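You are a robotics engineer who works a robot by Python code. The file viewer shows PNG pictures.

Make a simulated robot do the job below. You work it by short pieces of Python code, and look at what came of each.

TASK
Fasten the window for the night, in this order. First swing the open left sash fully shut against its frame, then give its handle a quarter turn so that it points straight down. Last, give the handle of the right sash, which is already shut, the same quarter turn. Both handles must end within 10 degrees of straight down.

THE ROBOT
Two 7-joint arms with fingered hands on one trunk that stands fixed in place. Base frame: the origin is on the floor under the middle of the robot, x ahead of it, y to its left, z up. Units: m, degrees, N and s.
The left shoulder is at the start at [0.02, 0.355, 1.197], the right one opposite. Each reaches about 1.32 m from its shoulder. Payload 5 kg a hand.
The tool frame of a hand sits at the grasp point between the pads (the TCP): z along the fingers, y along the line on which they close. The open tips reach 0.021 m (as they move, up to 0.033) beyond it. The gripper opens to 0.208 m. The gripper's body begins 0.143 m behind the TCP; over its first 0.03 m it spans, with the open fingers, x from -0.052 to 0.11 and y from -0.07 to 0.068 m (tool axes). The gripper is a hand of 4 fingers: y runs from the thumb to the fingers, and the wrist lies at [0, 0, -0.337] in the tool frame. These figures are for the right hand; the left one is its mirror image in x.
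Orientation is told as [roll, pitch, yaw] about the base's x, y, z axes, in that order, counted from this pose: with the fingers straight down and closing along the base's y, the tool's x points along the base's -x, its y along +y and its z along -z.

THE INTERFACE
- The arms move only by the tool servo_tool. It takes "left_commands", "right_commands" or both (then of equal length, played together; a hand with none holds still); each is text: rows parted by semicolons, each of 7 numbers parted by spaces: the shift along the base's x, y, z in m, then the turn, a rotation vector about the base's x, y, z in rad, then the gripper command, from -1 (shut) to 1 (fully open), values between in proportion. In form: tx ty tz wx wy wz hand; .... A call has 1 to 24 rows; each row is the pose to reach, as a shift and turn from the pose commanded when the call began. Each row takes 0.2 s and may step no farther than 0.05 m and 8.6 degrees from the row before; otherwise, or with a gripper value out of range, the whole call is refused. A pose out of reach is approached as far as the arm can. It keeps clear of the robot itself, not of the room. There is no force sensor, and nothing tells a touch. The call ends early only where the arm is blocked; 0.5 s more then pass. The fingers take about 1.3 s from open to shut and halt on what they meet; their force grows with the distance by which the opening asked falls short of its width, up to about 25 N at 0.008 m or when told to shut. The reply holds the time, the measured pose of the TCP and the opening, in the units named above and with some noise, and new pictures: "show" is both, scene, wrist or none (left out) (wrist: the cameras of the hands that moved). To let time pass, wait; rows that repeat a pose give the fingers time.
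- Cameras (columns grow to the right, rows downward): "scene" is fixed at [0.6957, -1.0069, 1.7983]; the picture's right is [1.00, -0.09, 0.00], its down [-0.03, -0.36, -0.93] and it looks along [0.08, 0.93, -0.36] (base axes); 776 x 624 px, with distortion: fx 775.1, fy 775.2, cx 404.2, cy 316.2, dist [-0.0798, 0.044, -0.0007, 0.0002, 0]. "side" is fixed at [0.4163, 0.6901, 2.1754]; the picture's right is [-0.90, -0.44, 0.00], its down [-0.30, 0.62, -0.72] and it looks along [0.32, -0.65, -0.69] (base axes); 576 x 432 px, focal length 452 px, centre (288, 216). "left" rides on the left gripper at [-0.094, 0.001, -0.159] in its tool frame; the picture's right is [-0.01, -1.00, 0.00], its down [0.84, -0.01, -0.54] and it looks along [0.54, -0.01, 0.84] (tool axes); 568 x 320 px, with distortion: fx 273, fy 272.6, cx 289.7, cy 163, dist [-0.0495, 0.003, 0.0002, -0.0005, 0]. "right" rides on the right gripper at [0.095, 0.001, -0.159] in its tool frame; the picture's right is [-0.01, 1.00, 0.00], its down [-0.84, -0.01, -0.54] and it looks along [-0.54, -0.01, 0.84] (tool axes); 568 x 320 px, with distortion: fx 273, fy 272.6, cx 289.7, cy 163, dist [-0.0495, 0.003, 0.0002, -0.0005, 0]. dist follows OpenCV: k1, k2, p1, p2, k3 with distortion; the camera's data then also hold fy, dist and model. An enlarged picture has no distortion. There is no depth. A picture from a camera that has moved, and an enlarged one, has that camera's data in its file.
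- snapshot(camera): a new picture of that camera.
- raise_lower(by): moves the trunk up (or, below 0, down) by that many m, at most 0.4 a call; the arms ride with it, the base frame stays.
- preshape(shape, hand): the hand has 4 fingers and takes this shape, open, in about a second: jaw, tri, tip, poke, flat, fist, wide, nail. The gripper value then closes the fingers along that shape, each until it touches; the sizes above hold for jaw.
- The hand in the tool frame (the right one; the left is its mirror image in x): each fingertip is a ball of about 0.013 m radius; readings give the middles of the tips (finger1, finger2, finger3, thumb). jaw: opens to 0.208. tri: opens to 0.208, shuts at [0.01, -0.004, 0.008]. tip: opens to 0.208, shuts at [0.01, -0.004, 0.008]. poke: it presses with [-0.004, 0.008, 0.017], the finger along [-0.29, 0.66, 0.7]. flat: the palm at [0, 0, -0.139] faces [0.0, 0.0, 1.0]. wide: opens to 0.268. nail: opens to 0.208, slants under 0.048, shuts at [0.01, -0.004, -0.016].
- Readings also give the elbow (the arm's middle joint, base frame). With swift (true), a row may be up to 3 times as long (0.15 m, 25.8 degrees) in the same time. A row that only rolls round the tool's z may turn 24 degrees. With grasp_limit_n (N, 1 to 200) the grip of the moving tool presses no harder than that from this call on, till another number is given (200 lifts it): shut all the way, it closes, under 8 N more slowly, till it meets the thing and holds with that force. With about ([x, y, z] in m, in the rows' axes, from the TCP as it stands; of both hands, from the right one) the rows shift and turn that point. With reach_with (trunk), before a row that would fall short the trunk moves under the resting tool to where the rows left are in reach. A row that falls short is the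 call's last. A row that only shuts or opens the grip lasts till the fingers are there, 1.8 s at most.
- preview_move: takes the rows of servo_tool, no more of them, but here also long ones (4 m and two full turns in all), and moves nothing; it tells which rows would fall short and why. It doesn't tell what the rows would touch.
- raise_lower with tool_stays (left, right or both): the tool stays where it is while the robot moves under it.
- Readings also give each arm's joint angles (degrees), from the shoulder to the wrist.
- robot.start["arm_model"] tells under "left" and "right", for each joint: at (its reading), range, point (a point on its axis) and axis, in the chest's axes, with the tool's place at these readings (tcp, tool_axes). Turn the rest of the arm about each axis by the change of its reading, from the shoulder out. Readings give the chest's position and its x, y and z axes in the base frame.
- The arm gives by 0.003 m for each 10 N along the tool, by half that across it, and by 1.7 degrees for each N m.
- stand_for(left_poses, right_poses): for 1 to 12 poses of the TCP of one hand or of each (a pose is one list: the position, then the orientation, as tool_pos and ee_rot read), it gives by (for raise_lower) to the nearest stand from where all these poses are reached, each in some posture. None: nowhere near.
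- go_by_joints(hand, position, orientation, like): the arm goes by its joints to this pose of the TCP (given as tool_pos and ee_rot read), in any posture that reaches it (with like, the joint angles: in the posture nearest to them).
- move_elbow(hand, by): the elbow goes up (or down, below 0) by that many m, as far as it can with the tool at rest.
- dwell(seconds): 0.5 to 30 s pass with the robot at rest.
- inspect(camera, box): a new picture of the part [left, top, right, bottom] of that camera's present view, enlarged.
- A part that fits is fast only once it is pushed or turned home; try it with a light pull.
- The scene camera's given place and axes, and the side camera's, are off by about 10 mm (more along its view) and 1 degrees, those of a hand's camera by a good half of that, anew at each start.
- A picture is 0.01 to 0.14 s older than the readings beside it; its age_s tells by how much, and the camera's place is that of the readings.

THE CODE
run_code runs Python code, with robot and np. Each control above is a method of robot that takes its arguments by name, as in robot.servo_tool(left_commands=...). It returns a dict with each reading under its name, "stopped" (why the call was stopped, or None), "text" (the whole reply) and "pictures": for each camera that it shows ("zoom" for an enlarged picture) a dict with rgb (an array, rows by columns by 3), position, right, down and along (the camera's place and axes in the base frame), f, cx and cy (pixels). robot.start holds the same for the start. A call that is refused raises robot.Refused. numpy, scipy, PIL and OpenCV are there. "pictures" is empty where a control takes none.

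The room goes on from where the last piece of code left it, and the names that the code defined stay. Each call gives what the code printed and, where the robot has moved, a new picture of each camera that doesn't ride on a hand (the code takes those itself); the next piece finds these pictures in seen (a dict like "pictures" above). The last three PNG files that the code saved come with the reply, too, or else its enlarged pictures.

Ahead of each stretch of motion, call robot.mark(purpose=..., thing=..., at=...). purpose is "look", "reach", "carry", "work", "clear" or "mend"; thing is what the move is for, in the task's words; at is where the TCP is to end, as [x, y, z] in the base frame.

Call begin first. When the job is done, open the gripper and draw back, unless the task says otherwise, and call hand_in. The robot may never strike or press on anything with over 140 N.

Request:
begin()

```text
The code runs in /workdir/runs/start0.
time_s: 0.0
left_tool_pos: [0.4898, 0.2913, 1.5354]
left_ee_rot: [-0.1, 0.0, 7.6]
left_gripper_width: 0.2078
left_shape: jaw
left_fingertips: [[-0.0291, 0.1166, 0.0076], [0.0296, 0.1175, 0.0084], [0.0294, -0.1165, 0.0075], [-0.0287, -0.1175, 0.0079]]
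left_joint angles: [164.0, 26.2, -123.4, 74.4, -30.9, 115.2, -40.7]
left_elbow: [0.1698, 0.5528, 1.6417]
right_tool_pos: [0.4494, -0.1294, 1.5368]
right_ee_rot: [0.0, 0.0, 7.5]
right_gripper_width: 0.208
right_shape: jaw
right_fingertips: [[0.0286, 0.1159, 0.0091], [-0.0292, 0.1169, 0.009], [-0.0286, -0.1158, 0.0087], [0.0293, -0.117, 0.0086]]
right_joint angles: [155.6, 18.3, -103.4, 73.1, -31.2, 115.2, 143.6]
right_elbow: [0.2314, -0.4824, 1.6448]
trunk travel left (down, up): [-0.575, 0.046]
chest position: [0.0002, 0.0002, 1.1964]
chest axes: [[1.0, 0.0, -0.0008], [0.0, 1.0, 0.0], [0.0008, 0.0, 1.0]]
at 0 s; pictures: scene, side
```

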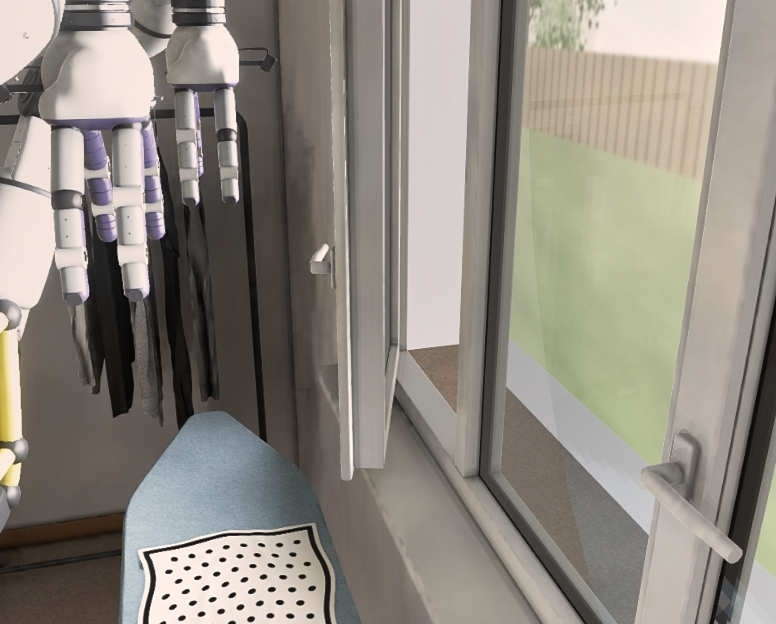

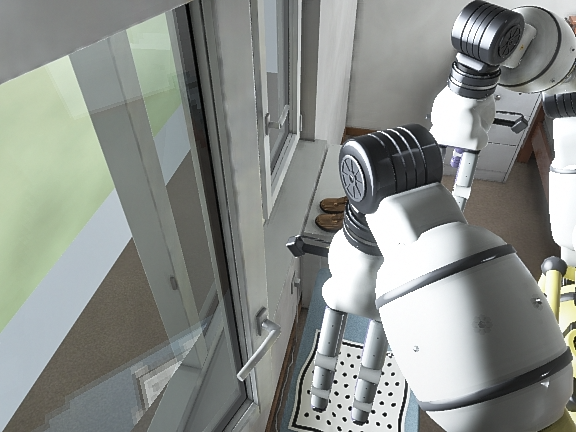

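```python
import json, pprint
from PIL import Image
print(robot.start.keys())
pprint.pprint(robot.start["arm_model"])
for k,v in robot.start['pictures'].items():
    print(k, {a:b for a,b in v.items() if a!='rgb'})
L=robot.snapshot(camera='left'); R=robot.snapshot(camera='right')
for n,r in (('left',L),('right',R)):
    p=r['pictures'][n]
    print(n,{a:b for a,b in p.items() if a!='rgb'})
    Image.fromarray(p['rgb']).resize((1136,640),Image.LANCZOS).save(n+'0.png')
```

```text
dict_keys(['stopped', 'text', 'time_s', 'left_tool_pos', 'left_ee_rot', 'left_gripper_width', 'left_shape', 'left_fingertips', 'left_joint angles', 'left_elbow', 'right_tool_pos', 'right_ee_rot', 'right_gripper_width', 'right_shape', 'right_fingertips', 'right_joint angles', 'right_elbow', 'trunk travel left (down, up)', 'chest position', 'chest axes', 'pictures', 'arm_model'])
{'left': {'at': [163.95, 26.18, -123.45, 74.39, -30.91, 115.16, -40.65],
          'axis': [[0.0, -1.0, 0.0],
                   [-0.961, 0.0, 0.2764],
                   [-0.2481, -0.4412, -0.8625],
                   [0.7347, 0.4946, -0.4643],
                   [-0.6749, 0.6025, -0.4261],
                   [0.6658, 0.7461, 0.0005],
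                   [-0.001, 0.0003, 1.0]],
          'point': [[0.02, 0.2686, 0.0],
                    [0.02, 0.3553, 0.0],
                    [0.0579, 0.4228, 0.1319],
                    [0.1699, 0.5523, 0.447],
                    [0.2741, 0.4849, 0.54],
                    [0.4899, 0.2922, 0.6763],
                    [0.49, 0.2922, 0.6213]],
          'range': [[-66.0, 170.0],
                    [-23.0, 147.0],
                    [-147.0, 147.0],
                    [2.0, 144.0],
                    [-164.0, 164.0],
                    [-115.0, 115.0],
                    [-172.0, 172.0]],
          'slides': [False, False, False, False, False, False, False],
          'tcp': [0.4903, 0.2921, 0.3391],
          'tool_axes': [[-0.9912, -0.1323, -0.001],
                        [-0.1323, 0.9912, -0.0004],
                        [0.001, -0.0003, -1.0]]},
 'right': {'at': [155.56, 18.3, -103.37, 73.12, -31.23, 115.16, 143.56],
           'axis': [[0.0, -1.0, 0.0],
                    [0.9104, 0.0, -0.4137],
                    [0.3928, -0.314, 0.8644],
                    [-0.8557, 0.2195, 0.4686],
                    [0.4363, 0.7928, 0.4256],
                    [-0.8759, 0.4825, -0.0007],
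                    [0.0008, 0.0001, -1.0]],
           'point': [[0.02, -0.2686, 0.0],
                     [0.02, -0.3553, 0.0],
                     [0.0801, -0.4033, 0.1321],
                     [0.2327, -0.481, 0.4473],
                     [0.3087, -0.3828, 0.5401],
                     [0.4483, -0.1292, 0.6762],
                     [0.4483, -0.1292, 0.6212]],
           'range': [[-66.0, 170.0],
                     [-23.0, 147.0],
                     [-147.0, 147.0],
                     [2.0, 144.0],
                     [-164.0, 164.0],
                     [-115.0, 115.0],
                     [-172.0, 172.0]],
           'slides': [False, False, False, False, False, False, False],
           'tcp': [0.4485, -0.1292, 0.3391],
           'tool_axes': [[-0.9912, -0.1322, -0.0008],
                         [-0.1322, 0.9912, 0.0],
                         [0.0008, 0.0001, -1.0]]}}
scene {'position': array([ 0.6957, -1.0069,  1.7983]), 'right': array([ 0.9964, -0.0854,  0.    ]), 'down': array([-0.0308, -0.359 , -0.9328]), 'along': array([ 0.0796,  0.9294, -0.3603]), 'f': 775.1, 'cx': 404.2, 'cy': 316.2, 'fy': 775.2, 'dist': array([-0.0798,  0.044 , -0.0007,  0.0002,  0.    ]), 'model': 'radial', 'age_s': 0.055}
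right {'position': array([ 0.3551, -0.1398,  1.6949]), 'right': array([-1.169e-01,  9.931e-01,  2.000e-04]), 'down': array([0.8375, 0.0985, 0.5375]), 'along': array([ 0.5339,  0.0631, -0.8432]), 'f': 273.0, 'cx': 289.7, 'cy': 163.0, 'fy': 272.6, 'dist': array([-0.0495,  0.003 ,  0.0002, -0.0005,  0.    ]), 'model': 'radial', 'age_s': 0.026}
left {'position': array([0.5845, 0.3056, 1.6955]), 'right': array([ 1.457e-01, -9.893e-01,  7.000e-04]), 'down': array([-0.8338, -0.1225,  0.5383]), 'along': array([-0.5326, -0.0791, -0.8427]), 'f': 273.0, 'cx': 289.7, 'cy': 163.0, 'fy': 272.6, 'dist': array([-0.0495,  0.003 ,  0.0002, -0.0005,  0.    ]), 'model': 'radial', 'age_s': 0.051}
side {'position': array([0.4163, 0.6901, 2.1754]), 'right': array([-0.8983, -0.4393,  0.    ]), 'down': array([-0.3047,  0.6231, -0.7204]), 'along': array([ 0.3165, -0.6472, -0.6936]), 'f': 451.8, 'cx': 288.0, 'cy': 216.0, 'age_s': 0.09}
left {'position': array([0.5845, 0.3056, 1.6955]), 'right': array([ 1.457e-01, -9.893e-01,  7.000e-04]), 'down': array([-0.8338, -0.1225,  0.5383]), 'along': array([-0.5326, -0.0791, -0.8427]), 'f': 273.0, 'cx': 289.7, 'cy': 163.0, 'fy': 272.6, 'dist': array([-0.0495,  0.003 ,  0.0002, -0.0005,  0.    ]), 'model': 'radial', 'age_s': 0.051}
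right {'position': array([ 0.3551, -0.1398,  1.6949]), 'right': array([-1.169e-01,  9.931e-01,  2.000e-04]), 'down': array([0.8375, 0.0985, 0.5375]), 'along': array([ 0.5339,  0.0631, -0.8432]), 'f': 273.0, 'cx': 289.7, 'cy': 163.0, 'fy': 272.6, 'dist': array([-0.0495,  0.003 ,  0.0002, -0.0005,  0.    ]), 'model': 'radial', 'age_s': 0.026}
at 0 s; pictures: left0.png, right0.png
```

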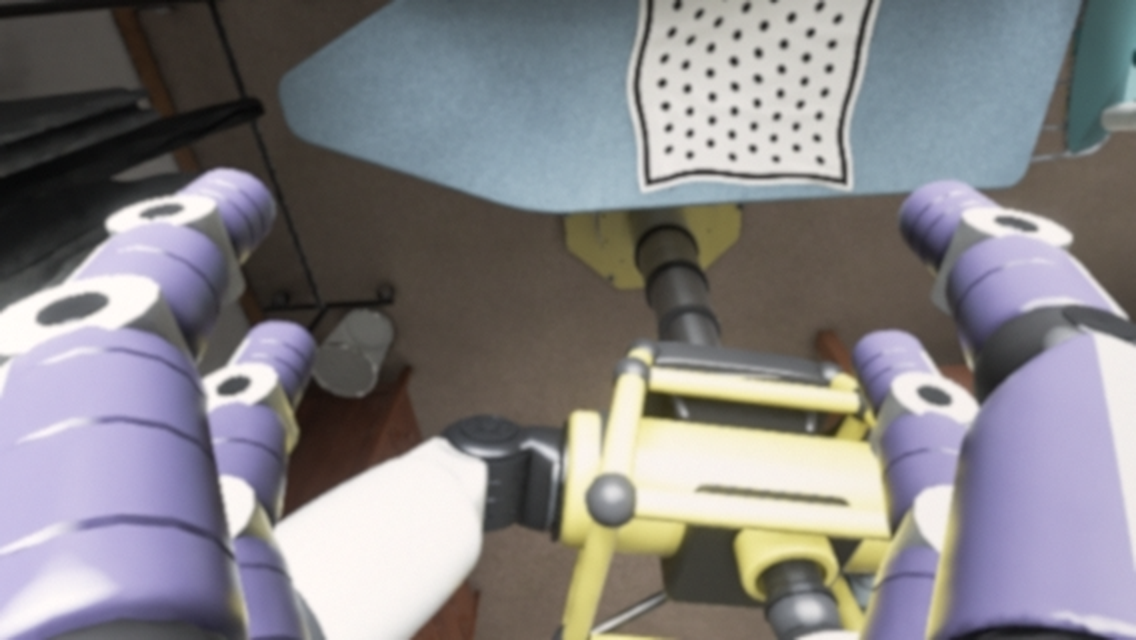

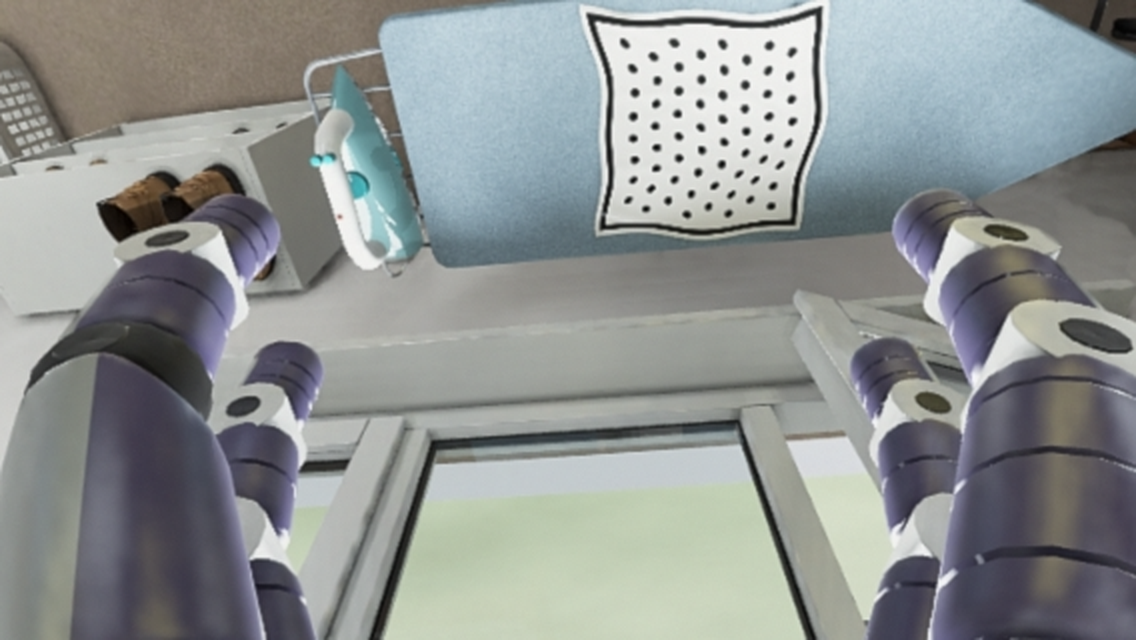

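```python
Z={}
def zoom(cam,box,name):
    r=robot.inspect(camera=cam,box=box)
    p=r['pictures']['zoom']; Z[name]=p
    Image.fromarray(p['rgb']).save(name+'.png')
    print(name,p['rgb'].shape,{a:b for a,b in p.items() if a!='rgb'})
    return p
zoom('scene',[270,210,390,310],'sc_lh')
zoom('scene',[616,420,776,590],'sc_rh')
zoom('side',[210,285,320,395],'si_lh')
```

```text
sc_lh (628, 776, 3) {'position': array([ 0.6957, -1.0069,  1.7983]), 'right': array([ 0.9964, -0.0854,  0.    ]), 'down': array([-0.0308, -0.359 , -0.9328]), 'along': array([ 0.0796,  0.9294, -0.3603]), 'f': 4853.6, 'cx': 854.1, 'cy': 667.2, 'age_s': 0.055}
sc_rh (628, 776, 3) {'position': array([ 0.6957, -1.0069,  1.7983]), 'right': array([ 0.9964, -0.0854,  0.    ]), 'down': array([-0.0308, -0.359 , -0.9328]), 'along': array([ 0.0796,  0.9294, -0.3603]), 'f': 2766.0, 'cx': -672.2, 'cy': -373.3, 'age_s': 0.055}
si_lh (432, 576, 3) {'position': array([0.4163, 0.6901, 2.1754]), 'right': array([-0.8983, -0.4393,  0.    ]), 'down': array([-0.3047,  0.6231, -0.7204]), 'along': array([ 0.3165, -0.6472, -0.6936]), 'f': 1774.2, 'cx': 378.3, 'cy': -271.0, 'age_s': 0.09}
at 0 s; pictures: sc_lh.png, sc_rh.png, si_lh.png
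```

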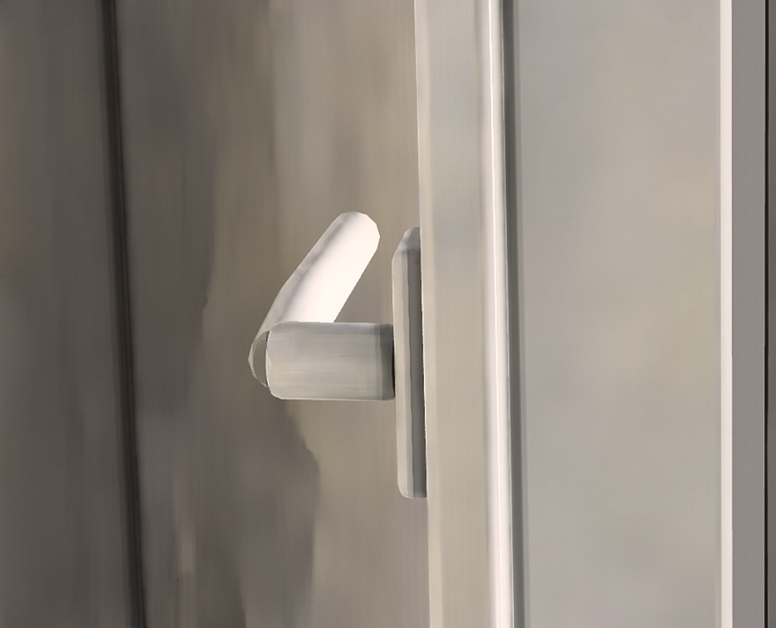

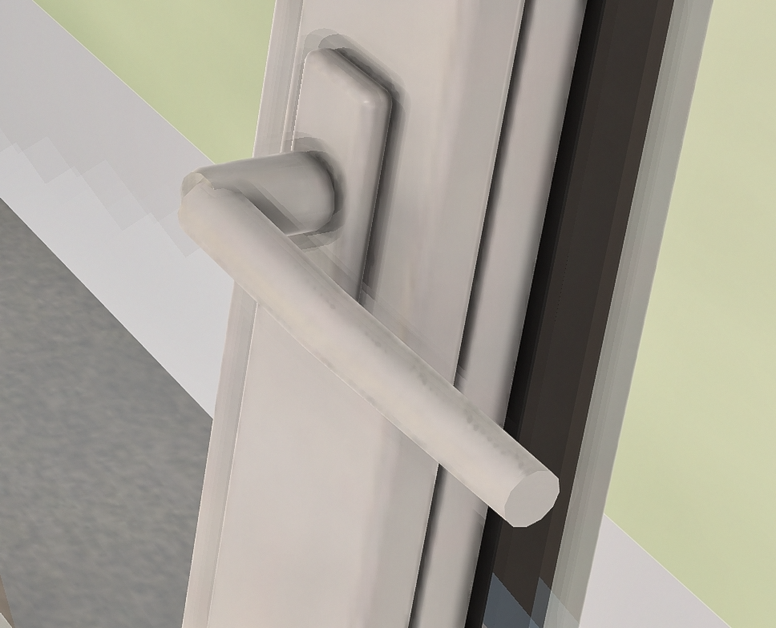

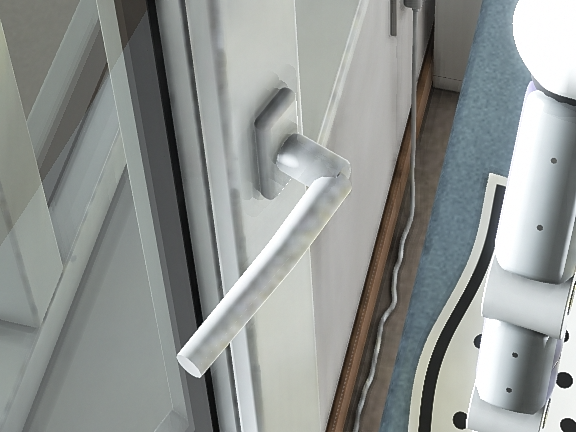

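```python
zoom('side',[235,80,325,170],'si_rh')
zoom('scene',[300,320,500,510],'sc_bot')
zoom('side',[130,0,380,250],'si_top')
```

```text
si_rh (432, 576, 3) {'position': array([0.4163, 0.6901, 2.1754]), 'right': array([-0.8983, -0.4393,  0.    ]), 'down': array([-0.3047,  0.6231, -0.7204]), 'along': array([ 0.3165, -0.6472, -0.6936]), 'f': 2168.5, 'cx': 326.4, 'cy': 652.8, 'age_s': 0.09}
sc_bot (628, 776, 3) {'position': array([ 0.6957, -1.0069,  1.7983]), 'right': array([ 0.9964, -0.0854,  0.    ]), 'down': array([-0.0308, -0.359 , -0.9328]), 'along': array([ 0.0796,  0.9294, -0.3603]), 'f': 2545.8, 'cx': 401.9, 'cy': -12.5, 'age_s': 0.055}
si_top (432, 576, 3) {'position': array([0.4163, 0.6901, 2.1754]), 'right': array([-0.8983, -0.4393,  0.    ]), 'down': array([-0.3047,  0.6231, -0.7204]), 'along': array([ 0.3165, -0.6472, -0.6936]), 'f': 780.7, 'cx': 345.0, 'cy': 373.2, 'age_s': 0.09}
at 0 s; pictures: si_rh.png, sc_bot.png, si_top.png
```

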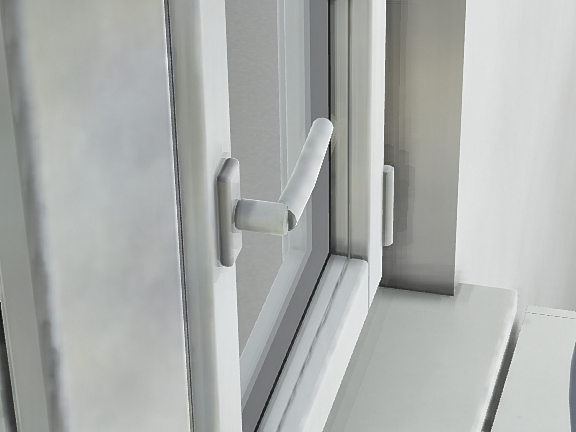

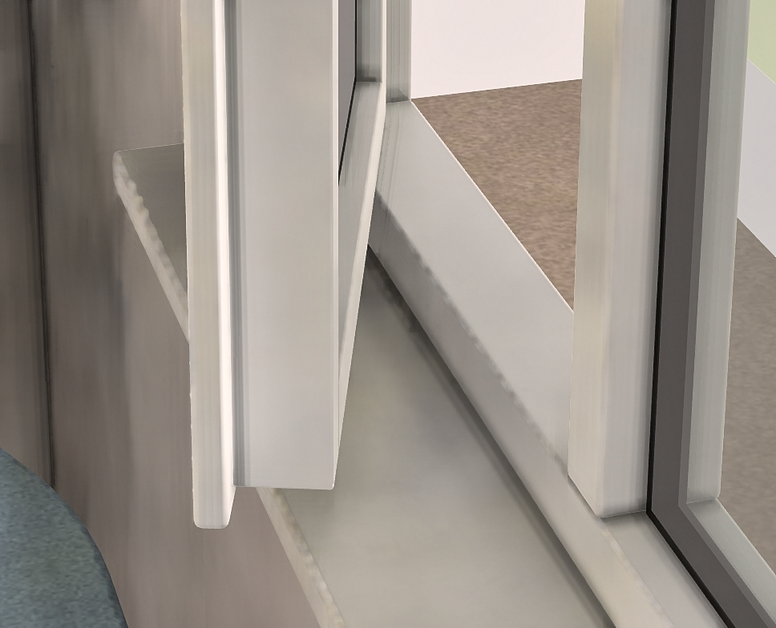

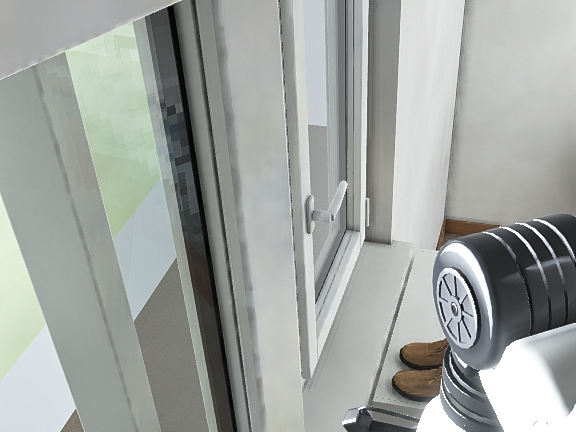

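```python
import cv2
S0=robot.start['pictures']
def ray(p,u,v):
    if 'dist' in p and p['dist'] is not None:
        K=np.array([[p['f'],0,p['cx']],[0,p.get('fy',p['f']),p['cy']],[0,0,1]])
        xy=cv2.undistortPoints(np.array([[[u,v]]],float),K,np.array(p['dist']))[0,0]
    else: xy=np.array([(u-p['cx'])/p['f'],(v-p['cy'])/p.get('fy',p['f'])])
    d=np.array(p['right'])*xy[0]+np.array(p['down'])*xy[1]+np.array(p['along'])
    return np.array(p['position']),d/np.linalg.norm(d)
def proj(p,X):
    d=np.array(X)-p['position']; c=np.array([d@p['right'],d@p['down'],d@p['along']])
    x,y=c[0]/c[2],c[1]/c[2]
    if 'dist' in p and p['dist'] is not None:
        k1,k2,p1,p2,k3=p['dist']; r2=x*x+y*y; f=1+k1*r2+k2*r2*r2+k3*r2**3
        x,y=x*f+2*p1*x*y+p2*(r2+2*x*x), y*f+p1*(r2+2*y*y)+2*p2*x*y
    return np.array([p['f']*x+p['cx'],p.get('fy',p['f'])*y+p['cy']])
def tri(*obs):
    A=np.zeros((3,3));b=np.zeros(3);rs=[]
    for p,u,v in obs:
        o,d=ray(p,u,v);M=np.eye(3)-np.outer(d,d);A+=M;b+=M@o;rs.append((o,M))
    X=np.linalg.solve(A,b)
    return X.round(4),[round(float(np.linalg.norm(M@(X-o))),4) for o,M in rs]
def onz(p,u,v,z):
    o,d=ray(p,u,v); return o+d*(z-o[2])/d[2]
def onplane(p,u,v,P,n):
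    o,d=ray(p,u,v); return o+d*((np.array(P)-o)@n)/(d@n)
print('L tip',tri((Z['sc_lh'],357,232),(Z['si_lh'],190,364)))
print('L neck base',tri((Z['sc_lh'],395,362),(Z['si_lh'],290,153)))
print('L neck end',tri((Z['sc_lh'],270,360),(Z['si_lh'],338,178)))
print('L plate top',tri((Z['sc_lh'],405,232),(Z['si_lh'],273,104)))
print('R tip',tri((Z['sc_rh'],532,498),(Z['si_rh'],323,125)))
print('R neck base',tri((Z['sc_rh'],320,192),(Z['si_rh'],237,215)))
print('R neck end',tri((Z['sc_rh'],200,205),(Z['si_rh'],288,219)))
print('R plate top',tri((Z['sc_rh'],343,72),(Z['si_rh'],231,165)))
```

```text
L tip (array([0.6652, 0.3829, 1.4013]), [0.0024, 0.0024])
L neck base (array([0.677 , 0.2627, 1.3988]), [0.0019, 0.0019])
L neck end (array([0.6456, 0.2657, 1.4001]), [0.0006, 0.0006])
L plate top (array([0.683 , 0.2624, 1.4362]), [0.0002, 0.0002])
R tip (array([ 1.0106, -0.52  ,  1.3896]), [0.0001, 0.0001])
R neck base (array([ 1.014 , -0.3946,  1.3887]), [0.0016, 0.0016])
R neck end (array([ 0.9787, -0.401 ,  1.3912]), [0.0008, 0.0008])
R plate top (array([ 1.0162, -0.3941,  1.4255]), [0.0008, 0.0008])
at 0 s; pictures: none, as the robot has not moved
```

```python
zoom('right',[140,130,440,320],'r_mid')
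zoom('right',[360,110,568,320],'r_left')
zoom('scene',[440,400,776,624],'sc_br')
```

```text
r_mid (319, 568, 3) {'position': array([ 0.3551, -0.1398,  1.6949]), 'right': array([-1.169e-01,  9.931e-01,  2.000e-04]), 'down': array([0.8375, 0.0985, 0.5375]), 'along': array([ 0.5339,  0.0631, -0.8432]), 'f': 444.3, 'cx': 283.1, 'cy': 54.5, 'age_s': 0.026}
r_left (319, 568, 3) {'position': array([ 0.3551, -0.1398,  1.6949]), 'right': array([-1.169e-01,  9.931e-01,  2.000e-04]), 'down': array([0.8375, 0.0985, 0.5375]), 'along': array([ 0.5339,  0.0631, -0.8432]), 'f': 386.0, 'cx': 119.2, 'cy': 79.5, 'age_s': 0.026}
sc_br (628, 776, 3) {'position': array([ 0.6957, -1.0069,  1.7983]), 'right': array([ 0.9964, -0.0854,  0.    ]), 'down': array([-0.0308, -0.359 , -0.9328]), 'along': array([ 0.0796,  0.9294, -0.3603]), 'f': 1739.9, 'cx': -80.5, 'cy': -129.1, 'age_s': 0.055}
at 0 s; pictures: r_mid.png, r_left.png, sc_br.png
```

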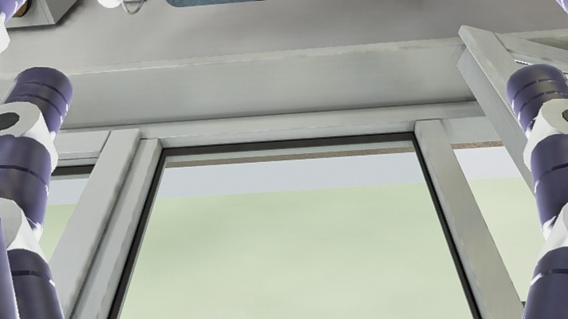

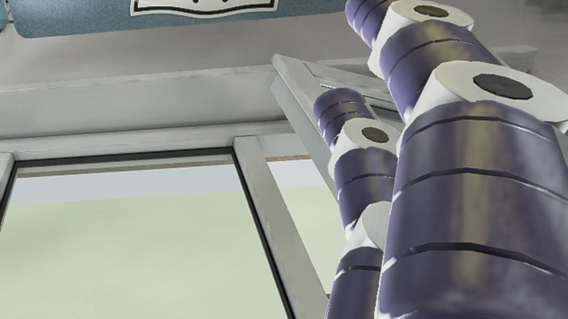

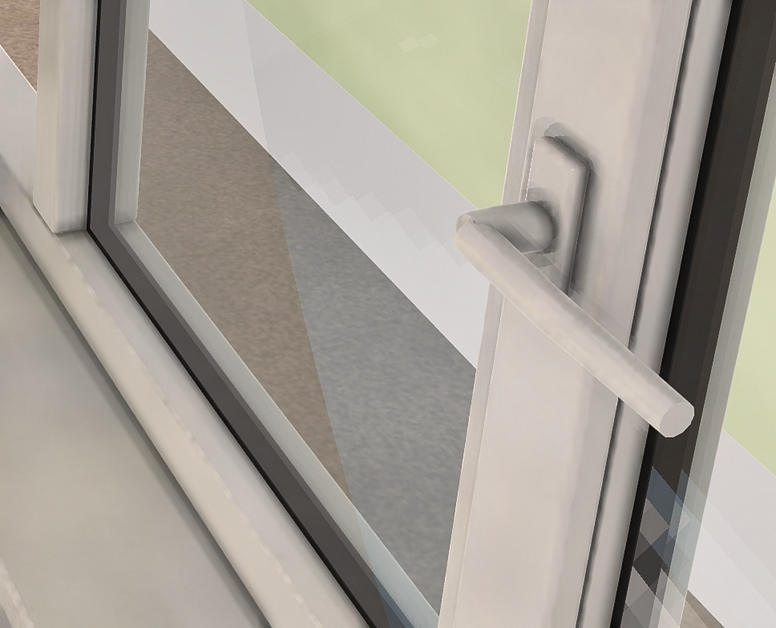

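```python
print('mull front right',tri((Z['sc_br'],54,233),(Z['r_mid'],415,121)))
print('mull front left',tri((Z['sc_br'],35,208),(Z['r_mid'],441,120)))
print('glass corner',tri((Z['sc_br'],88,230),(Z['r_mid'],414,133)))
print('sash corner',tri((Z['sc_bot'],195,527),(Z['r_mid'],462,26)))
def dirn(p,a,b,z):
    A=onz(p,*a,z);B=onz(p,*b,z);d=B-A
    print(A.round(4),B.round(4),np.degrees(np.arctan2(-d[0],d[1])).round(2))
zz=1.05
dirn(Z['r_mid'],(163,149),(413,133),zz)
dirn(Z['sc_br'],(372,626),(88,230),zz)
dirn(Z['sc_br'],(272,626),(1,215),zz-0.04)
dirn(Z['r_mid'],(80,72),(455,38),zz-0.04)
dirn(Z['sc_bot'],(325,626),(113,185),zz-0.04)
```

```text
mull front right (array([0.9086, 0.1906, 1.0168]), [0.0015, 0.0015])
mull front left (array([0.9025, 0.2434, 1.01  ]), [0.0039, 0.0039])
glass corner (array([0.9387, 0.1966, 1.0159]), [0.0033, 0.0033])
sash corner (array([0.688 , 0.2131, 1.0107]), [0.0047, 0.0047])
[ 1.013  -0.3029  1.05  ] [0.9134 0.1799 1.05  ] 11.66
[ 1.0139 -0.272   1.05  ] [0.9255 0.1396 1.05  ] 12.13
[ 0.9719 -0.2277  1.01  ] [0.8696 0.2294 1.01  ] 12.62
[ 0.8719 -0.4622  1.01  ] [0.7182 0.2123 1.01  ] 12.84
[0.7511 0.11   1.01  ] [0.6304 0.6533 1.01  ] 12.53
at 0 s; pictures: none, as the robot has not moved
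```

```python
th=np.radians(12.4); n=np.array([np.cos(th),np.sin(th),0]); t=np.array([-np.sin(th),np.cos(th),0]); ez=np.array([0,0,1.])
def W(X): X=np.array(X); return np.array([X@n,X@t,X[2]]).round(4)
def B(a,s,z): return a*n+s*t+z*ez
for nm,X in dict(Ltip=[0.6652,0.3829,1.4013],Lnb=[0.677,0.2627,1.3988],Lne=[0.6456,0.2657,1.4001],Rtip=[1.0106,-0.52,1.3896],Rnb=[1.014,-0.3946,1.3887],Rne=[0.9787,-0.401,1.3912],mfr=[0.9086,0.1906,1.0168],mfl=[0.9025,0.2434,1.01],sashc=[0.688,0.2131,1.0107]).items(): print(nm,W(X))
for nm,uv in dict(lm_r=(415,121),lm_l=(441,120),rm_l=(161,139),rsash_l=(141,129),glassL=(413,133),glassR=(163,149)).items():
    print(nm,W(onz(Z['r_mid'],*uv,1.015)))
for a in (0.90,0.907,0.914): print('R hinge',W(onplane(Z['si_rh'],388,168,B(a,0,0),n)),W(onplane(Z['si_rh'],388,245,B(a,0,0),n)))
print('R sash corner',W(onplane(Z['si_rh'],382,275,B(0.914,0,0),n)))
# sash outer-face bottom edge
dirn(Z['sc_bot'],(334,488),(378,190),1.02)
dirn(Z['r_left'],(277,55),(390,80),1.01)
dirn(S0['side'],(260,390),(216,432),1.08)
zoom('side',[150,280,330,432],'si_lbot')
zoom('scene',[330,230,450,400],'sc_hinge')
zoom('side',[0,0,300,432],'si_left')
```

```text
Ltip [0.7319 0.2311 1.4013]
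Lnb [0.7176 0.1112 1.3988]
Lne [0.6876 0.1209 1.4001]
Rtip [ 0.8754 -0.7249  1.3896]
Rnb [ 0.9056 -0.6031  1.3887]
Rne [ 0.8698 -0.6018  1.3912]
mfr [ 0.9283 -0.009   1.0168]
mfl [0.9337 0.0439 1.01  ]
sashc [0.7177 0.0604 1.0107]
lm_r [ 0.9319 -0.0079  1.015 ]
lm_l [0.9344 0.0438 1.015 ]
rm_l [ 0.9291 -0.5269  1.015 ]
rsash_l [ 0.8982 -0.5606  1.015 ]
glassL [ 0.964 -0.01   1.015]
glassR [ 0.9573 -0.5297  1.015 ]
R hinge [ 0.9    -1.0677  1.1492] [ 0.9    -1.0754  1.0638]
R hinge [ 0.907  -1.1012  1.1284] [ 0.907  -1.1091  1.0413]
R hinge [ 0.914  -1.1347  1.1076] [ 0.914  -1.1428  1.0188]
R sash corner [ 0.914  -1.1179  1.001 ]
[0.7629 0.2258 1.02  ] [0.8171 0.6082 1.02  ] -8.07
[0.6931 0.2216 1.01  ] [0.7234 0.4781 1.01  ] -6.73
[0.7038 0.2614 1.08  ] [0.7476 0.3954 1.08  ] -18.14
si_lbot (432, 576, 3) {'position': array([0.4163, 0.6901, 2.1754]), 'right': array([-0.8983, -0.4393,  0.    ]), 'down': array([-0.3047,  0.6231, -0.7204]), 'along': array([ 0.3165, -0.6472, -0.6936]), 'f': 1284.0, 'cx': 424.4, 'cy': -181.9, 'age_s': 0.09}
sc_hinge (628, 776, 3) {'position': array([ 0.6957, -1.0069,  1.7983]), 'right': array([ 0.9964, -0.0854,  0.    ]), 'down': array([-0.0308, -0.359 , -0.9328]), 'along': array([ 0.0796,  0.9294, -0.3603]), 'f': 2861.1, 'cx': 440.5, 'cy': 318.6, 'age_s': 0.055}
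si_left (432, 576, 3) {'position': array([0.4163, 0.6901, 2.1754]), 'right': array([-0.8983, -0.4393,  0.    ]), 'down': array([-0.3047,  0.6231, -0.7204]), 'along': array([ 0.3165, -0.6472, -0.6936]), 'f': 451.8, 'cx': 288.0, 'cy': 216.0, 'age_s': 0.09}
at 0 s; pictures: si_lbot.png, sc_hinge.png, si_left.png
```

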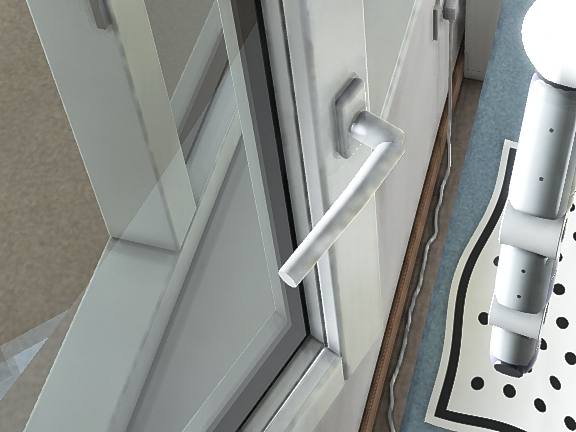

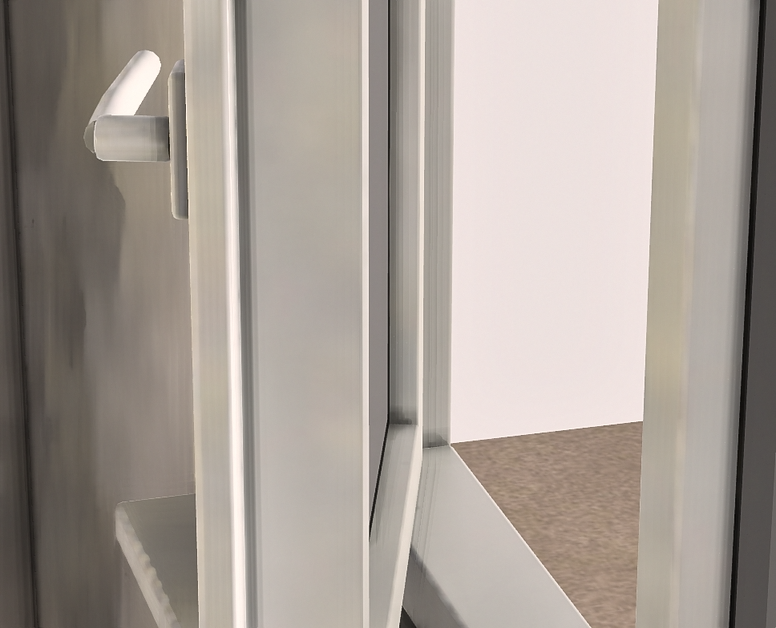

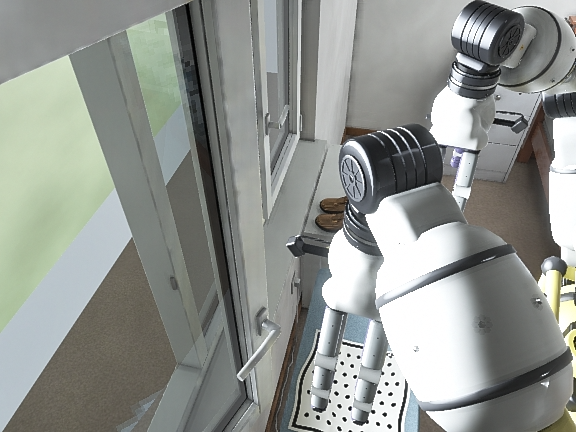

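```python
from scipy.spatial.transform import Rotation as Rot, Slerp
PL=L['pictures']['left'];PR=R['pictures']['right']
print('board tip',tri((S0['scene'],215,412),(PL,140,50)))
print('cloth c1',tri((S0['scene'],139,549),(PL,321,96),(PR,414,1)))
print('cloth c2',tri((S0['scene'],316,523),(PR,400,116)))
for z in (0.85,1.0,1.1): print('iron',onz(PR,160,80,z),onz(PR,170,33,z))
print('rack post', onz(PL,128,52,1.3), onz(PL,160,152,0.1), tri((S0['scene'],247,120),(PL,110,10)))
AM=robot.start['arm_model']
def fk(hand,q,chest=np.array([0,0,1.1964])):
    m=AM[hand]; Rr=np.eye(3); p=np.zeros(3); pts=[]
    for i in range(7):
        ax=np.array(m['axis'][i]);ax/=np.linalg.norm(ax);pt=np.array(m['point'][i])
        pts.append(Rr@pt+p+chest)
        Ri=Rot.from_rotvec(ax*np.radians(q[i]-m['at'][i])).as_matrix()
        p=p+Rr@(pt-Ri@pt); Rr=Rr@Ri
    T=np.array(m['tool_axes']).T
    return Rr@np.array(m['tcp'])+p+chest, Rr@T, np.array(pts)
R0=np.diag([-1.,1,-1])
def rpy2R(r): return Rot.from_euler('xyz',r,degrees=True).as_matrix()@R0
def R2rpy(M): return Rot.from_matrix(M@R0.T).as_euler('xyz',degrees=True)
print(fk('left',robot.start['left_joint angles']), rpy2R(robot.start['left_ee_rot']))
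```

```text
board tip (array([0.3845, 0.6973, 0.901 ]), [0.0068, 0.0068])
cloth c1 (array([0.326 , 0.1729, 0.9041]), [0.0132, 0.0066, 0.0072])
cloth c2 (array([0.6376, 0.2394, 0.8997]), [0.0065, 0.0065])
iron [ 0.63228353 -0.51345654  0.85      ] [ 0.49138014 -0.46806065  0.85      ]
iron [ 0.58307353 -0.44711913  1.        ] [ 0.46718554 -0.40978263  1.        ]
iron [ 0.55026686 -0.40289418  1.1       ] [ 0.4510558  -0.37093062  1.1       ]
rack post [0.48356406 0.51783632 1.3       ] [-0.46409518  1.04515706  0.1       ] (array([0.5613, 0.3372, 1.639 ]), [0.016, 0.016])
(array([0.48959019, 0.29208371, 1.53606462]), array([[-9.91420692e-01, -1.30630410e-01,  1.54538352e-03],
       [-1.30630763e-01,  9.91421347e-01, -3.77048509e-04],
       [-1.53136217e-03, -5.46028416e-04, -9.99999280e-01]]), array([[0.02      , 0.2686    , 1.1964    ],
       [0.02      , 0.3553    , 1.1964    ],
       [0.05777839, 0.4228479 , 1.32831037],
       [0.16946704, 0.55244834, 1.64347958],
       [0.27350829, 0.48501098, 1.7366301 ],
       [0.4890063 , 0.29220976, 1.87326435],
       [0.48913631, 0.29220548, 1.81826441]])) [[-9.91215540e-01 -1.32256189e-01  2.30830829e-04]
 [-1.32256390e-01  9.91214031e-01 -1.72999660e-03]
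 [ 0.00000000e+00 -1.74532837e-03 -9.99998477e-01]]
at 0 s; pictures: none, as the robot has not moved
```

```python
for uv in [(105,0),(130,70),(159,152)]: print('bar',W(onz(PL,*uv,0.12)),onz(PL,*uv,0.12).round(3))
for uv in [(205,400),(185,428),(150,422),(120,415),(88,390)]:
    print(uv,tri((S0['scene'],*uv),(PL,130,52)))
zoom('left',[0,0,230,200],'l_rack')
zoom('scene',[0,60,320,460],'sc_rack')
def row(p0,Rr0,p,Rr,g):
    return ' '.join('%.5f'%x for x in list(p-p0)+list(Rot.from_matrix(Rr@Rr0.T).as_rotvec())+[g])
phi=np.radians(12.4-21.3)
nL=np.array([np.cos(phi),np.sin(phi),0]); tL=np.array([-np.sin(phi),np.cos(phi),0])
RA=np.column_stack([tL,ez,nL]); RB=np.column_stack([-tL,-ez,nL])
pL0=np.array(robot.start['left_tool_pos']); RL0=rpy2R(robot.start['left_ee_rot'])
G=np.array([0.6555,0.333,1.40])
for RR in (RA,RB):
    print(R2rpy(RR), np.degrees(Rot.from_matrix(RR@RL0.T).magnitude()))
    r=robot.preview_move(left_commands=row(pL0,RL0,G-0.07*nL,RR,0)+';'+row(pL0,RL0,G,RR,0))
    print(r['text'])
```

```text
bar [0.6854 1.1129 0.12  ] [0.43  1.234 0.12 ]
bar [0.3283 1.1099 0.12  ] [0.082 1.154 0.12 ]
bar [-0.2175  1.1154  0.12  ] [-0.452  1.043  0.12 ]
(205, 400) (array([0.3707, 0.7139, 0.9247]), [0.0173, 0.0173])
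(185, 428) (array([0.3221, 0.7698, 0.8166]), [0.0381, 0.0381])
(150, 422) (array([0.2886, 0.7416, 0.8537]), [0.0813, 0.0813])
(120, 415) (array([0.2673, 0.7036, 0.9017]), [0.1165, 0.1165])
(88, 390) (array([0.2663, 0.6253, 1.0177]), [0.1503, 0.1503])
l_rack (319, 568, 3) {'position': array([0.5845, 0.3056, 1.6955]), 'right': array([ 1.457e-01, -9.893e-01,  7.000e-04]), 'down': array([-0.8338, -0.1225,  0.5383]), 'along': array([-0.5326, -0.0791, -0.8427]), 'f': 403.3, 'cx': 468.7, 'cy': 261.1, 'age_s': 0.051}
sc_rack (628, 776, 3) {'position': array([ 0.6957, -1.0069,  1.7983]), 'right': array([ 0.9964, -0.0854,  0.    ]), 'down': array([-0.0308, -0.359 , -0.9328]), 'along': array([ 0.0796,  0.9294, -0.3603]), 'f': 1189.7, 'cx': 639.4, 'cy': 402.6, 'age_s': 0.055}
[ 90.    0.  -98.9] 129.98839865214967
left hand would fall short: row 1, 2 (row 1: joint 4 at its end (1 is at the shoulder); short by 0.031 m and 23.0 degrees; the last pose is in reach with the trunk moved by -0.05 m; with reach_with the robot looks for a place from which the rows are in reach)
left fingertips at the last pose, as now bent (base frame): [[0.66, 0.304, 1.518], [0.669, 0.361, 1.518], [0.669, 0.361, 1.284], [0.66, 0.304, 1.284]]
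[-90.    0.   81.1] 110.90820719085802
left hand would fall short: row 1, 2 (row 1: joint 4 at its end (1 is at the shoulder); short by 0.023 m and 15.0 degrees; the last pose is in reach with the trunk moved by -0.05 m; with reach_with the robot looks for a place from which the rows are in reach)
left fingertips at the last pose, as now bent (base frame): [[0.669, 0.361, 1.284], [0.66, 0.304, 1.284], [0.66, 0.304, 1.518], [0.669, 0.361, 1.518]]
at 0 s; pictures: scene, side, l_rack.png, sc_rack.png
```

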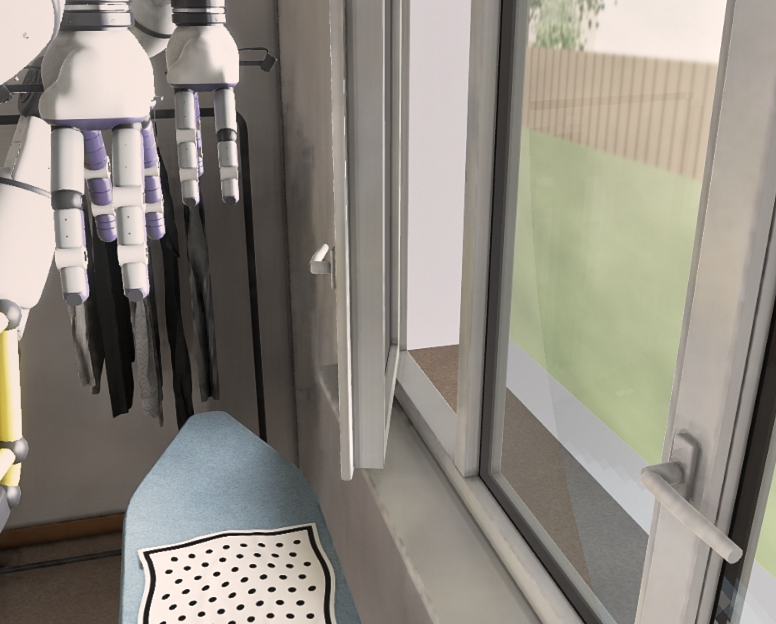

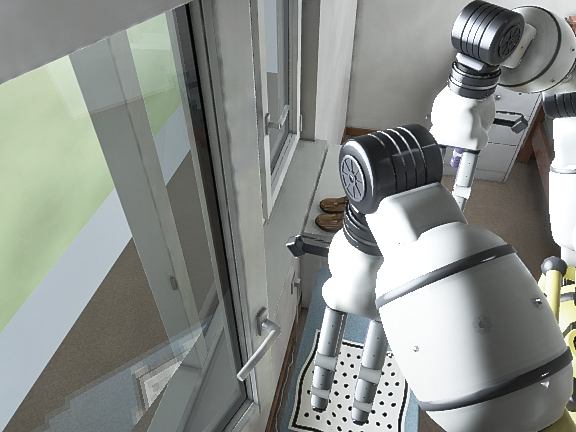

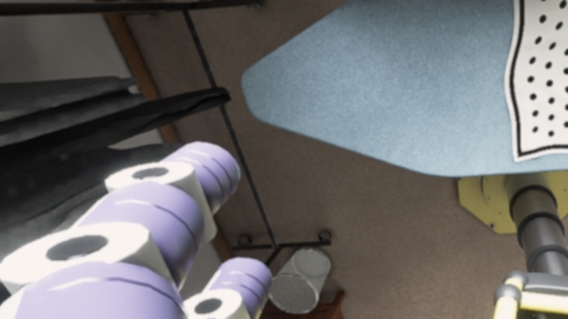

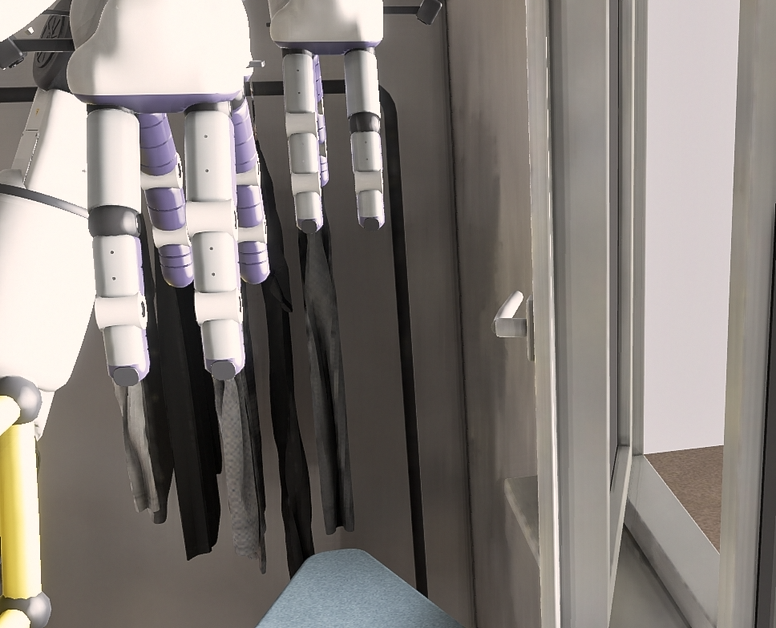

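```python
def jac(hand,q,chest):
    p,Rr,_=fk(hand,q,chest);J=np.zeros((6,7))
    for i in range(7):
        q2=np.array(q,float);q2[i]+=0.01
        p2,R2,_=fk(hand,q2,chest)
        J[:3,i]=(p2-p)/np.radians(0.01);J[3:,i]=Rot.from_matrix(R2@Rr.T).as_rotvec()/np.radians(0.01)
    return p,Rr,J
def ikstep(hand,q,p,Rr,chest,it=8):
    q=np.array(q,float);rg=np.array(AM[hand]['range'])
    for k in range(it):
        p0,R0_,J=jac(hand,q,chest)
        e=np.r_[p-p0,Rot.from_matrix(Rr@R0_.T).as_rotvec()]
        if np.linalg.norm(e)<1e-4:break
        free=np.ones(7,bool)
        for _ in range(3):
            Jf=J*free
            dq=np.degrees(Jf.T@np.linalg.solve(Jf@Jf.T+1e-5*np.eye(6),e))
            bad=((q+dq>rg[:,1]+0.2)|(q+dq<rg[:,0]-0.2))&free
            if not bad.any():break
            free&=~bad
        q=q+dq
    return q,np.linalg.norm(e)
def interp(keys,dp=0.04,da=7.5):
    out=[]
    for (p0,Ra),(p1,Rb) in zip(keys[:-1],keys[1:]):
        rv=Rot.from_matrix(Rb@Ra.T).as_rotvec()
        N=int(np.ceil(max(np.linalg.norm(p1-p0)/dp,np.degrees(np.linalg.norm(rv))/da,1)))
        for i in range(1,N+1): out.append((p0+(p1-p0)*i/N,Rot.from_rotvec(rv*i/N).as_matrix()@Ra))
    return out
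def sim(hand,q,keys,dz,verbose=True):
    chest=np.array([0,0,1.1964+dz])
    for k0,k1 in zip(keys[:-1],keys[1:]):
        em=0
        for p,Rr in interp([k0,k1],0.02,4):
            q,e=ikstep(hand,q,p,Rr,chest);em=max(em,e)
        if verbose:print('  q',q.round(0),'elbow',fk(hand,q,chest)[2][3].round(2),'err %.3f'%em)
    return q
def rotabout(p,Rr,c,axis,deg):
    M=Rot.from_rotvec(np.array(axis)*np.radians(deg)).as_matrix(); return c+M@(p-c),M@Rr
Hinge=B(0.907,0.578,1.4)
for dz in (-0.08,-0.15):
  for nm,RR in (('A',RA),('B',RB)):
    print(dz,nm)
    pc,Rc=rotabout(G,RR,Hinge,ez,21.3)
    ax=pc-0.07*t
    keys=[(pL0+[0,0,dz],RL0),(G-0.08*nL,RR),(G,RR),(pc,Rc),rotabout(pc,Rc,ax,n,-45),rotabout(pc,Rc,ax,n,-90)]
    keys.append((keys[-1][0]-0.12*n,keys[-1][1]))
    sim('left',robot.start['left_joint angles'],keys,dz)
print(W(pc))
GR=B(0.868,-0.673,1.39); pR0=np.array(robot.start['right_tool_pos']); RR0=rpy2R(robot.start['right_ee_rot'])
RRA=np.column_stack([t,ez,n]); RRB=np.column_stack([-t,-ez,n])
for dz in (-0.08,-0.15):
  for nm,RR in (('A',RRA),('B',RRB)):
    print('right',dz,nm)
    ax=GR+0.07*t
    keys=[(pR0+[0,0,dz],RR0),(GR-0.1*n,RR),(GR,RR),rotabout(GR,RR,ax,n,45),rotabout(GR,RR,ax,n,90)]
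    keys.append((keys[-1][0]-0.12*n,keys[-1][1]))
    sim('right',robot.start['right_joint angles'],keys,dz)
```

```text
-0.08 A
  q [ 170.   70. -121.  144. -124.   62. -100.] elbow [0.07 0.82 1.31] err 0.014
  q [ 163.   65. -123.  139. -134.   58.  -94.] elbow [0.11 0.8  1.34] err 0.000
  q [ 150.   39. -124.  120. -140.   75.  -79.] elbow [0.25 0.65 1.47] err 0.000
  q [ 137.   41. -114.  122. -147.   83.  -36.] elbow [0.31 0.66 1.4 ] err 0.000
  q [ 125.   37. -102.  120. -152.   91.    5.] elbow [0.38 0.64 1.35] err 0.000
  q [ 128.   36.  -98.  132. -145.  103.    9.] elbow [0.36 0.63 1.38] err 0.000
-0.08 B
  q [ 170.   70. -121.  144. -124.   62.   80.] elbow [0.07 0.82 1.31] err 0.015
  q [ 162.   65. -123.  139. -134.   58.   85.] elbow [0.11 0.8  1.34] err 0.000
  q [ 150.   39. -124.  120. -140.   75.  101.] elbow [0.25 0.65 1.46] err 0.000
  q [ 137.   41. -114.  122. -147.   83.  144.] elbow [0.31 0.66 1.4 ] err 0.000
  q [ 107.   38.  -82.  120. -160.   97.  171.] elbow [0.42 0.64 1.24] err 0.000
  q [ 107.   35.  -76.  132. -157.  112.  172.] elbow [0.44 0.62 1.25] err 0.000
-0.15 A
  q [ 166.   69. -111.  138. -117.   64. -106.] elbow [0.08 0.82 1.25] err 0.000
  q [ 160.   64. -113.  132. -125.   59. -103.] elbow [0.12 0.8  1.28] err 0.000
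  q [ 149.   40. -118.  114. -136.   75.  -88.] elbow [0.25 0.66 1.39] err 0.000
  q [ 138.   41. -108.  117. -142.   82.  -43.] elbow [0.3  0.66 1.34] err 0.000
  q [ 127.   37.  -97.  116. -147.   89.   -1.] elbow [0.37 0.63 1.3 ] err 0.000
  q [ 131.   36.  -93.  127. -141.  101.    3.] elbow [0.35 0.63 1.33] err 0.000
-0.15 B
  q [ 168.   68. -113.  138. -117.   63.   75.] elbow [0.08 0.82 1.26] err 0.000
  q [ 162.   63. -116.  132. -125.   58.   78.] elbow [0.12 0.79 1.29] err 0.000
  q [ 151.   39. -119.  114. -135.   74.   94.] elbow [0.24 0.65 1.4 ] err 0.000
  q [ 139.   41. -110.  117. -142.   81.  138.] elbow [0.3  0.66 1.35] err 0.000
  q [ 114.   37.  -82.  116. -154.   95.  169.] elbow [0.41 0.63 1.23] err 0.000
  q [ 116.   35.  -77.  127. -149.  109.  172.] elbow [0.41 0.62 1.25] err 0.000
[0.868  0.1404 1.4   ]
right -0.08 A
  q [ 162.   69. -140.   92.  -61.   20.  172.] elbow [ 0.11 -0.82  1.3 ] err 0.189
  q [ 142.   48. -140.   78.  -50.    1.  172.] elbow [ 0.27 -0.72  1.38] err 0.205
  q [ 124.   59. -110.   98.   34.  -26.  118.] elbow [ 0.27 -0.78  1.27] err 0.106
  q [110.  59. -93. 103.  31. -34. 159.] elbow [ 0.3  -0.77  1.22] err 0.000
  q [114.  70. -92. 118.  34. -39. 158.] elbow [ 0.21 -0.82  1.2 ] err 0.000
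right -0.08 B
  q [ 138.   68. -117.  107. -133.   28.   62.] elbow [ 0.18 -0.81  1.27] err 0.000
  q [ 131.   58. -115.   94. -136.   23.   66.] elbow [ 0.26 -0.77  1.3 ] err 0.000
  q [ 114.   61.  -97.   98. -142.   29.  108.] elbow [ 0.28 -0.78  1.23] err 0.000
  q [ 101.   59.  -81.  103. -147.   37.  152.] elbow [ 0.31 -0.77  1.18] err 0.000
  q [ 103.   70.  -80.  118. -144.   41.  153.] elbow [ 0.22 -0.82  1.17] err 0.000
right -0.15 A
  q [ 168.   60. -147.   89.  -51.   18.  170.] elbow [ 0.11 -0.79  1.3 ] err 0.164
  q [ 149.   42. -147.   77.  -40.    2.  170.] elbow [ 0.25 -0.68  1.37] err 0.180
  q [ 143.   52. -131.   94.   38.  -19.  127.] elbow [ 0.24 -0.74  1.3 ] err 0.076
  q [ 129.   55. -111.   99.   38.  -30.  163.] elbow [ 0.28 -0.75  1.24] err 0.000
  q [ 136.   67. -111.  114.   42.  -36.  159.] elbow [ 0.19 -0.81  1.2 ] err 0.000
right -0.15 B
  q [ 141.   65. -114.  102. -120.   30.   52.] elbow [ 0.19 -0.8   1.23] err 0.000
  q [ 135.   55. -114.   89. -121.   24.   53.] elbow [ 0.26 -0.75  1.26] err 0.000
  q [ 121.   58.  -99.   94. -131.   30.  100.] elbow [ 0.28 -0.77  1.2 ] err 0.000
  q [ 109.   57.  -84.   99. -138.   38.  146.] elbow [ 0.31 -0.76  1.15] err 0.000
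  q [ 112.   68.  -82.  114. -135.   43.  147.] elbow [ 0.23 -0.81  1.14] err 0.000
at 0 s; pictures: none, as the robot has not moved
```

```python
print('grey garment',tri((S0['scene'],205,400),(PL,70,48)), tri((S0['scene'],120,415),(PL,70,48)))
for uv in [(205,400),(185,428),(120,415)]:
    for s in (0.9,1.0,1.11): print(uv,s,proj(PL,onplane(S0['scene'],*uv,B(0,s,0),t)).round(0),onplane(S0['scene'],*uv,B(0,s,0),t).round(2))
for z in (0.8,0.9,1.0,1.1,1.2): print('chest front',z,onz(PL,322,176,z).round(3),onz(PL,415,186,z).round(3),onz(PL,305,250,z).round(3))
print('knob',tri((S0['scene'],8,318),(PL,305,250)), tri((S0['scene'],15,452),(PL,315,185)), tri((S0['scene'],12,495),(PL,322,176)))
print('board near edge',W(onz(PL,280,106,0.9)),W(onz(PL,500,95,0.9)),onz(PL,280,106,0.9),onz(PL,430,99,0.9))
print(robot.stand_for(left_poses=[list(G-0.08*nL)+list(R2rpy(RA)),list(G)+list(R2rpy(RA))],right_poses=[list(GR-0.1*n)+list(R2rpy(RRB)),list(GR)+list(R2rpy(RRB))])['text'])
```

```text
grey garment (array([0.3213, 0.982 , 0.7888]), [0.0211, 0.0211]) (array([0.2099, 0.9493, 0.785 ]), [0.1363, 0.1363])
(205, 400) 0.9 [71. 62.] [0.3  0.99 0.79]
(205, 400) 1.0 [55. 61.] [0.28 1.09 0.74]
(205, 400) 1.11 [38. 60.] [0.26 1.19 0.68]
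(185, 428) 0.9 [94. 75.] [0.24 0.97 0.71]
(185, 428) 1.0 [79. 74.] [0.21 1.07 0.66]
(185, 428) 1.11 [63. 73.] [0.19 1.18 0.6 ]
(120, 415) 0.9 [103. 125.] [0.07 0.94 0.78]
(120, 415) 1.0 [ 87. 123.] [0.04 1.03 0.73]
(120, 415) 1.11 [ 73. 122.] [0.01 1.14 0.67]
chest front 0.8 [-0.024  0.084  0.8  ] [-0.018 -0.312  0.8  ] [-0.474  0.073  0.8  ]
chest front 0.9 [0.044 0.109 0.9  ] [ 0.049 -0.243  0.9  ] [-0.356  0.099  0.9  ]
chest front 1.0 [0.112 0.134 1.   ] [ 0.116 -0.174  1.   ] [-0.238  0.125  1.   ]
chest front 1.1 [0.18  0.158 1.1  ] [ 0.184 -0.105  1.1  ] [-0.119  0.151  1.1  ]
chest front 1.2 [0.248 0.183 1.2  ] [ 0.251 -0.036  1.2  ] [-1.00e-03  1.77e-01  1.20e+00]
knob (array([0.1505, 0.2112, 1.3384]), [0.0077, 0.0077]) (array([0.1394, 0.1708, 1.1085]), [0.0115, 0.0115]) (array([0.1302, 0.1425, 1.0428]), [0.0089, 0.0089])
board near edge [0.3381 0.223  0.9   ] [ 0.3318 -0.4547  0.9   ] [0.28227055 0.2904341  0.9       ] [ 0.37367685 -0.1590023   0.9       ]
by: -0.1
at 0 s; pictures: scene, side
```

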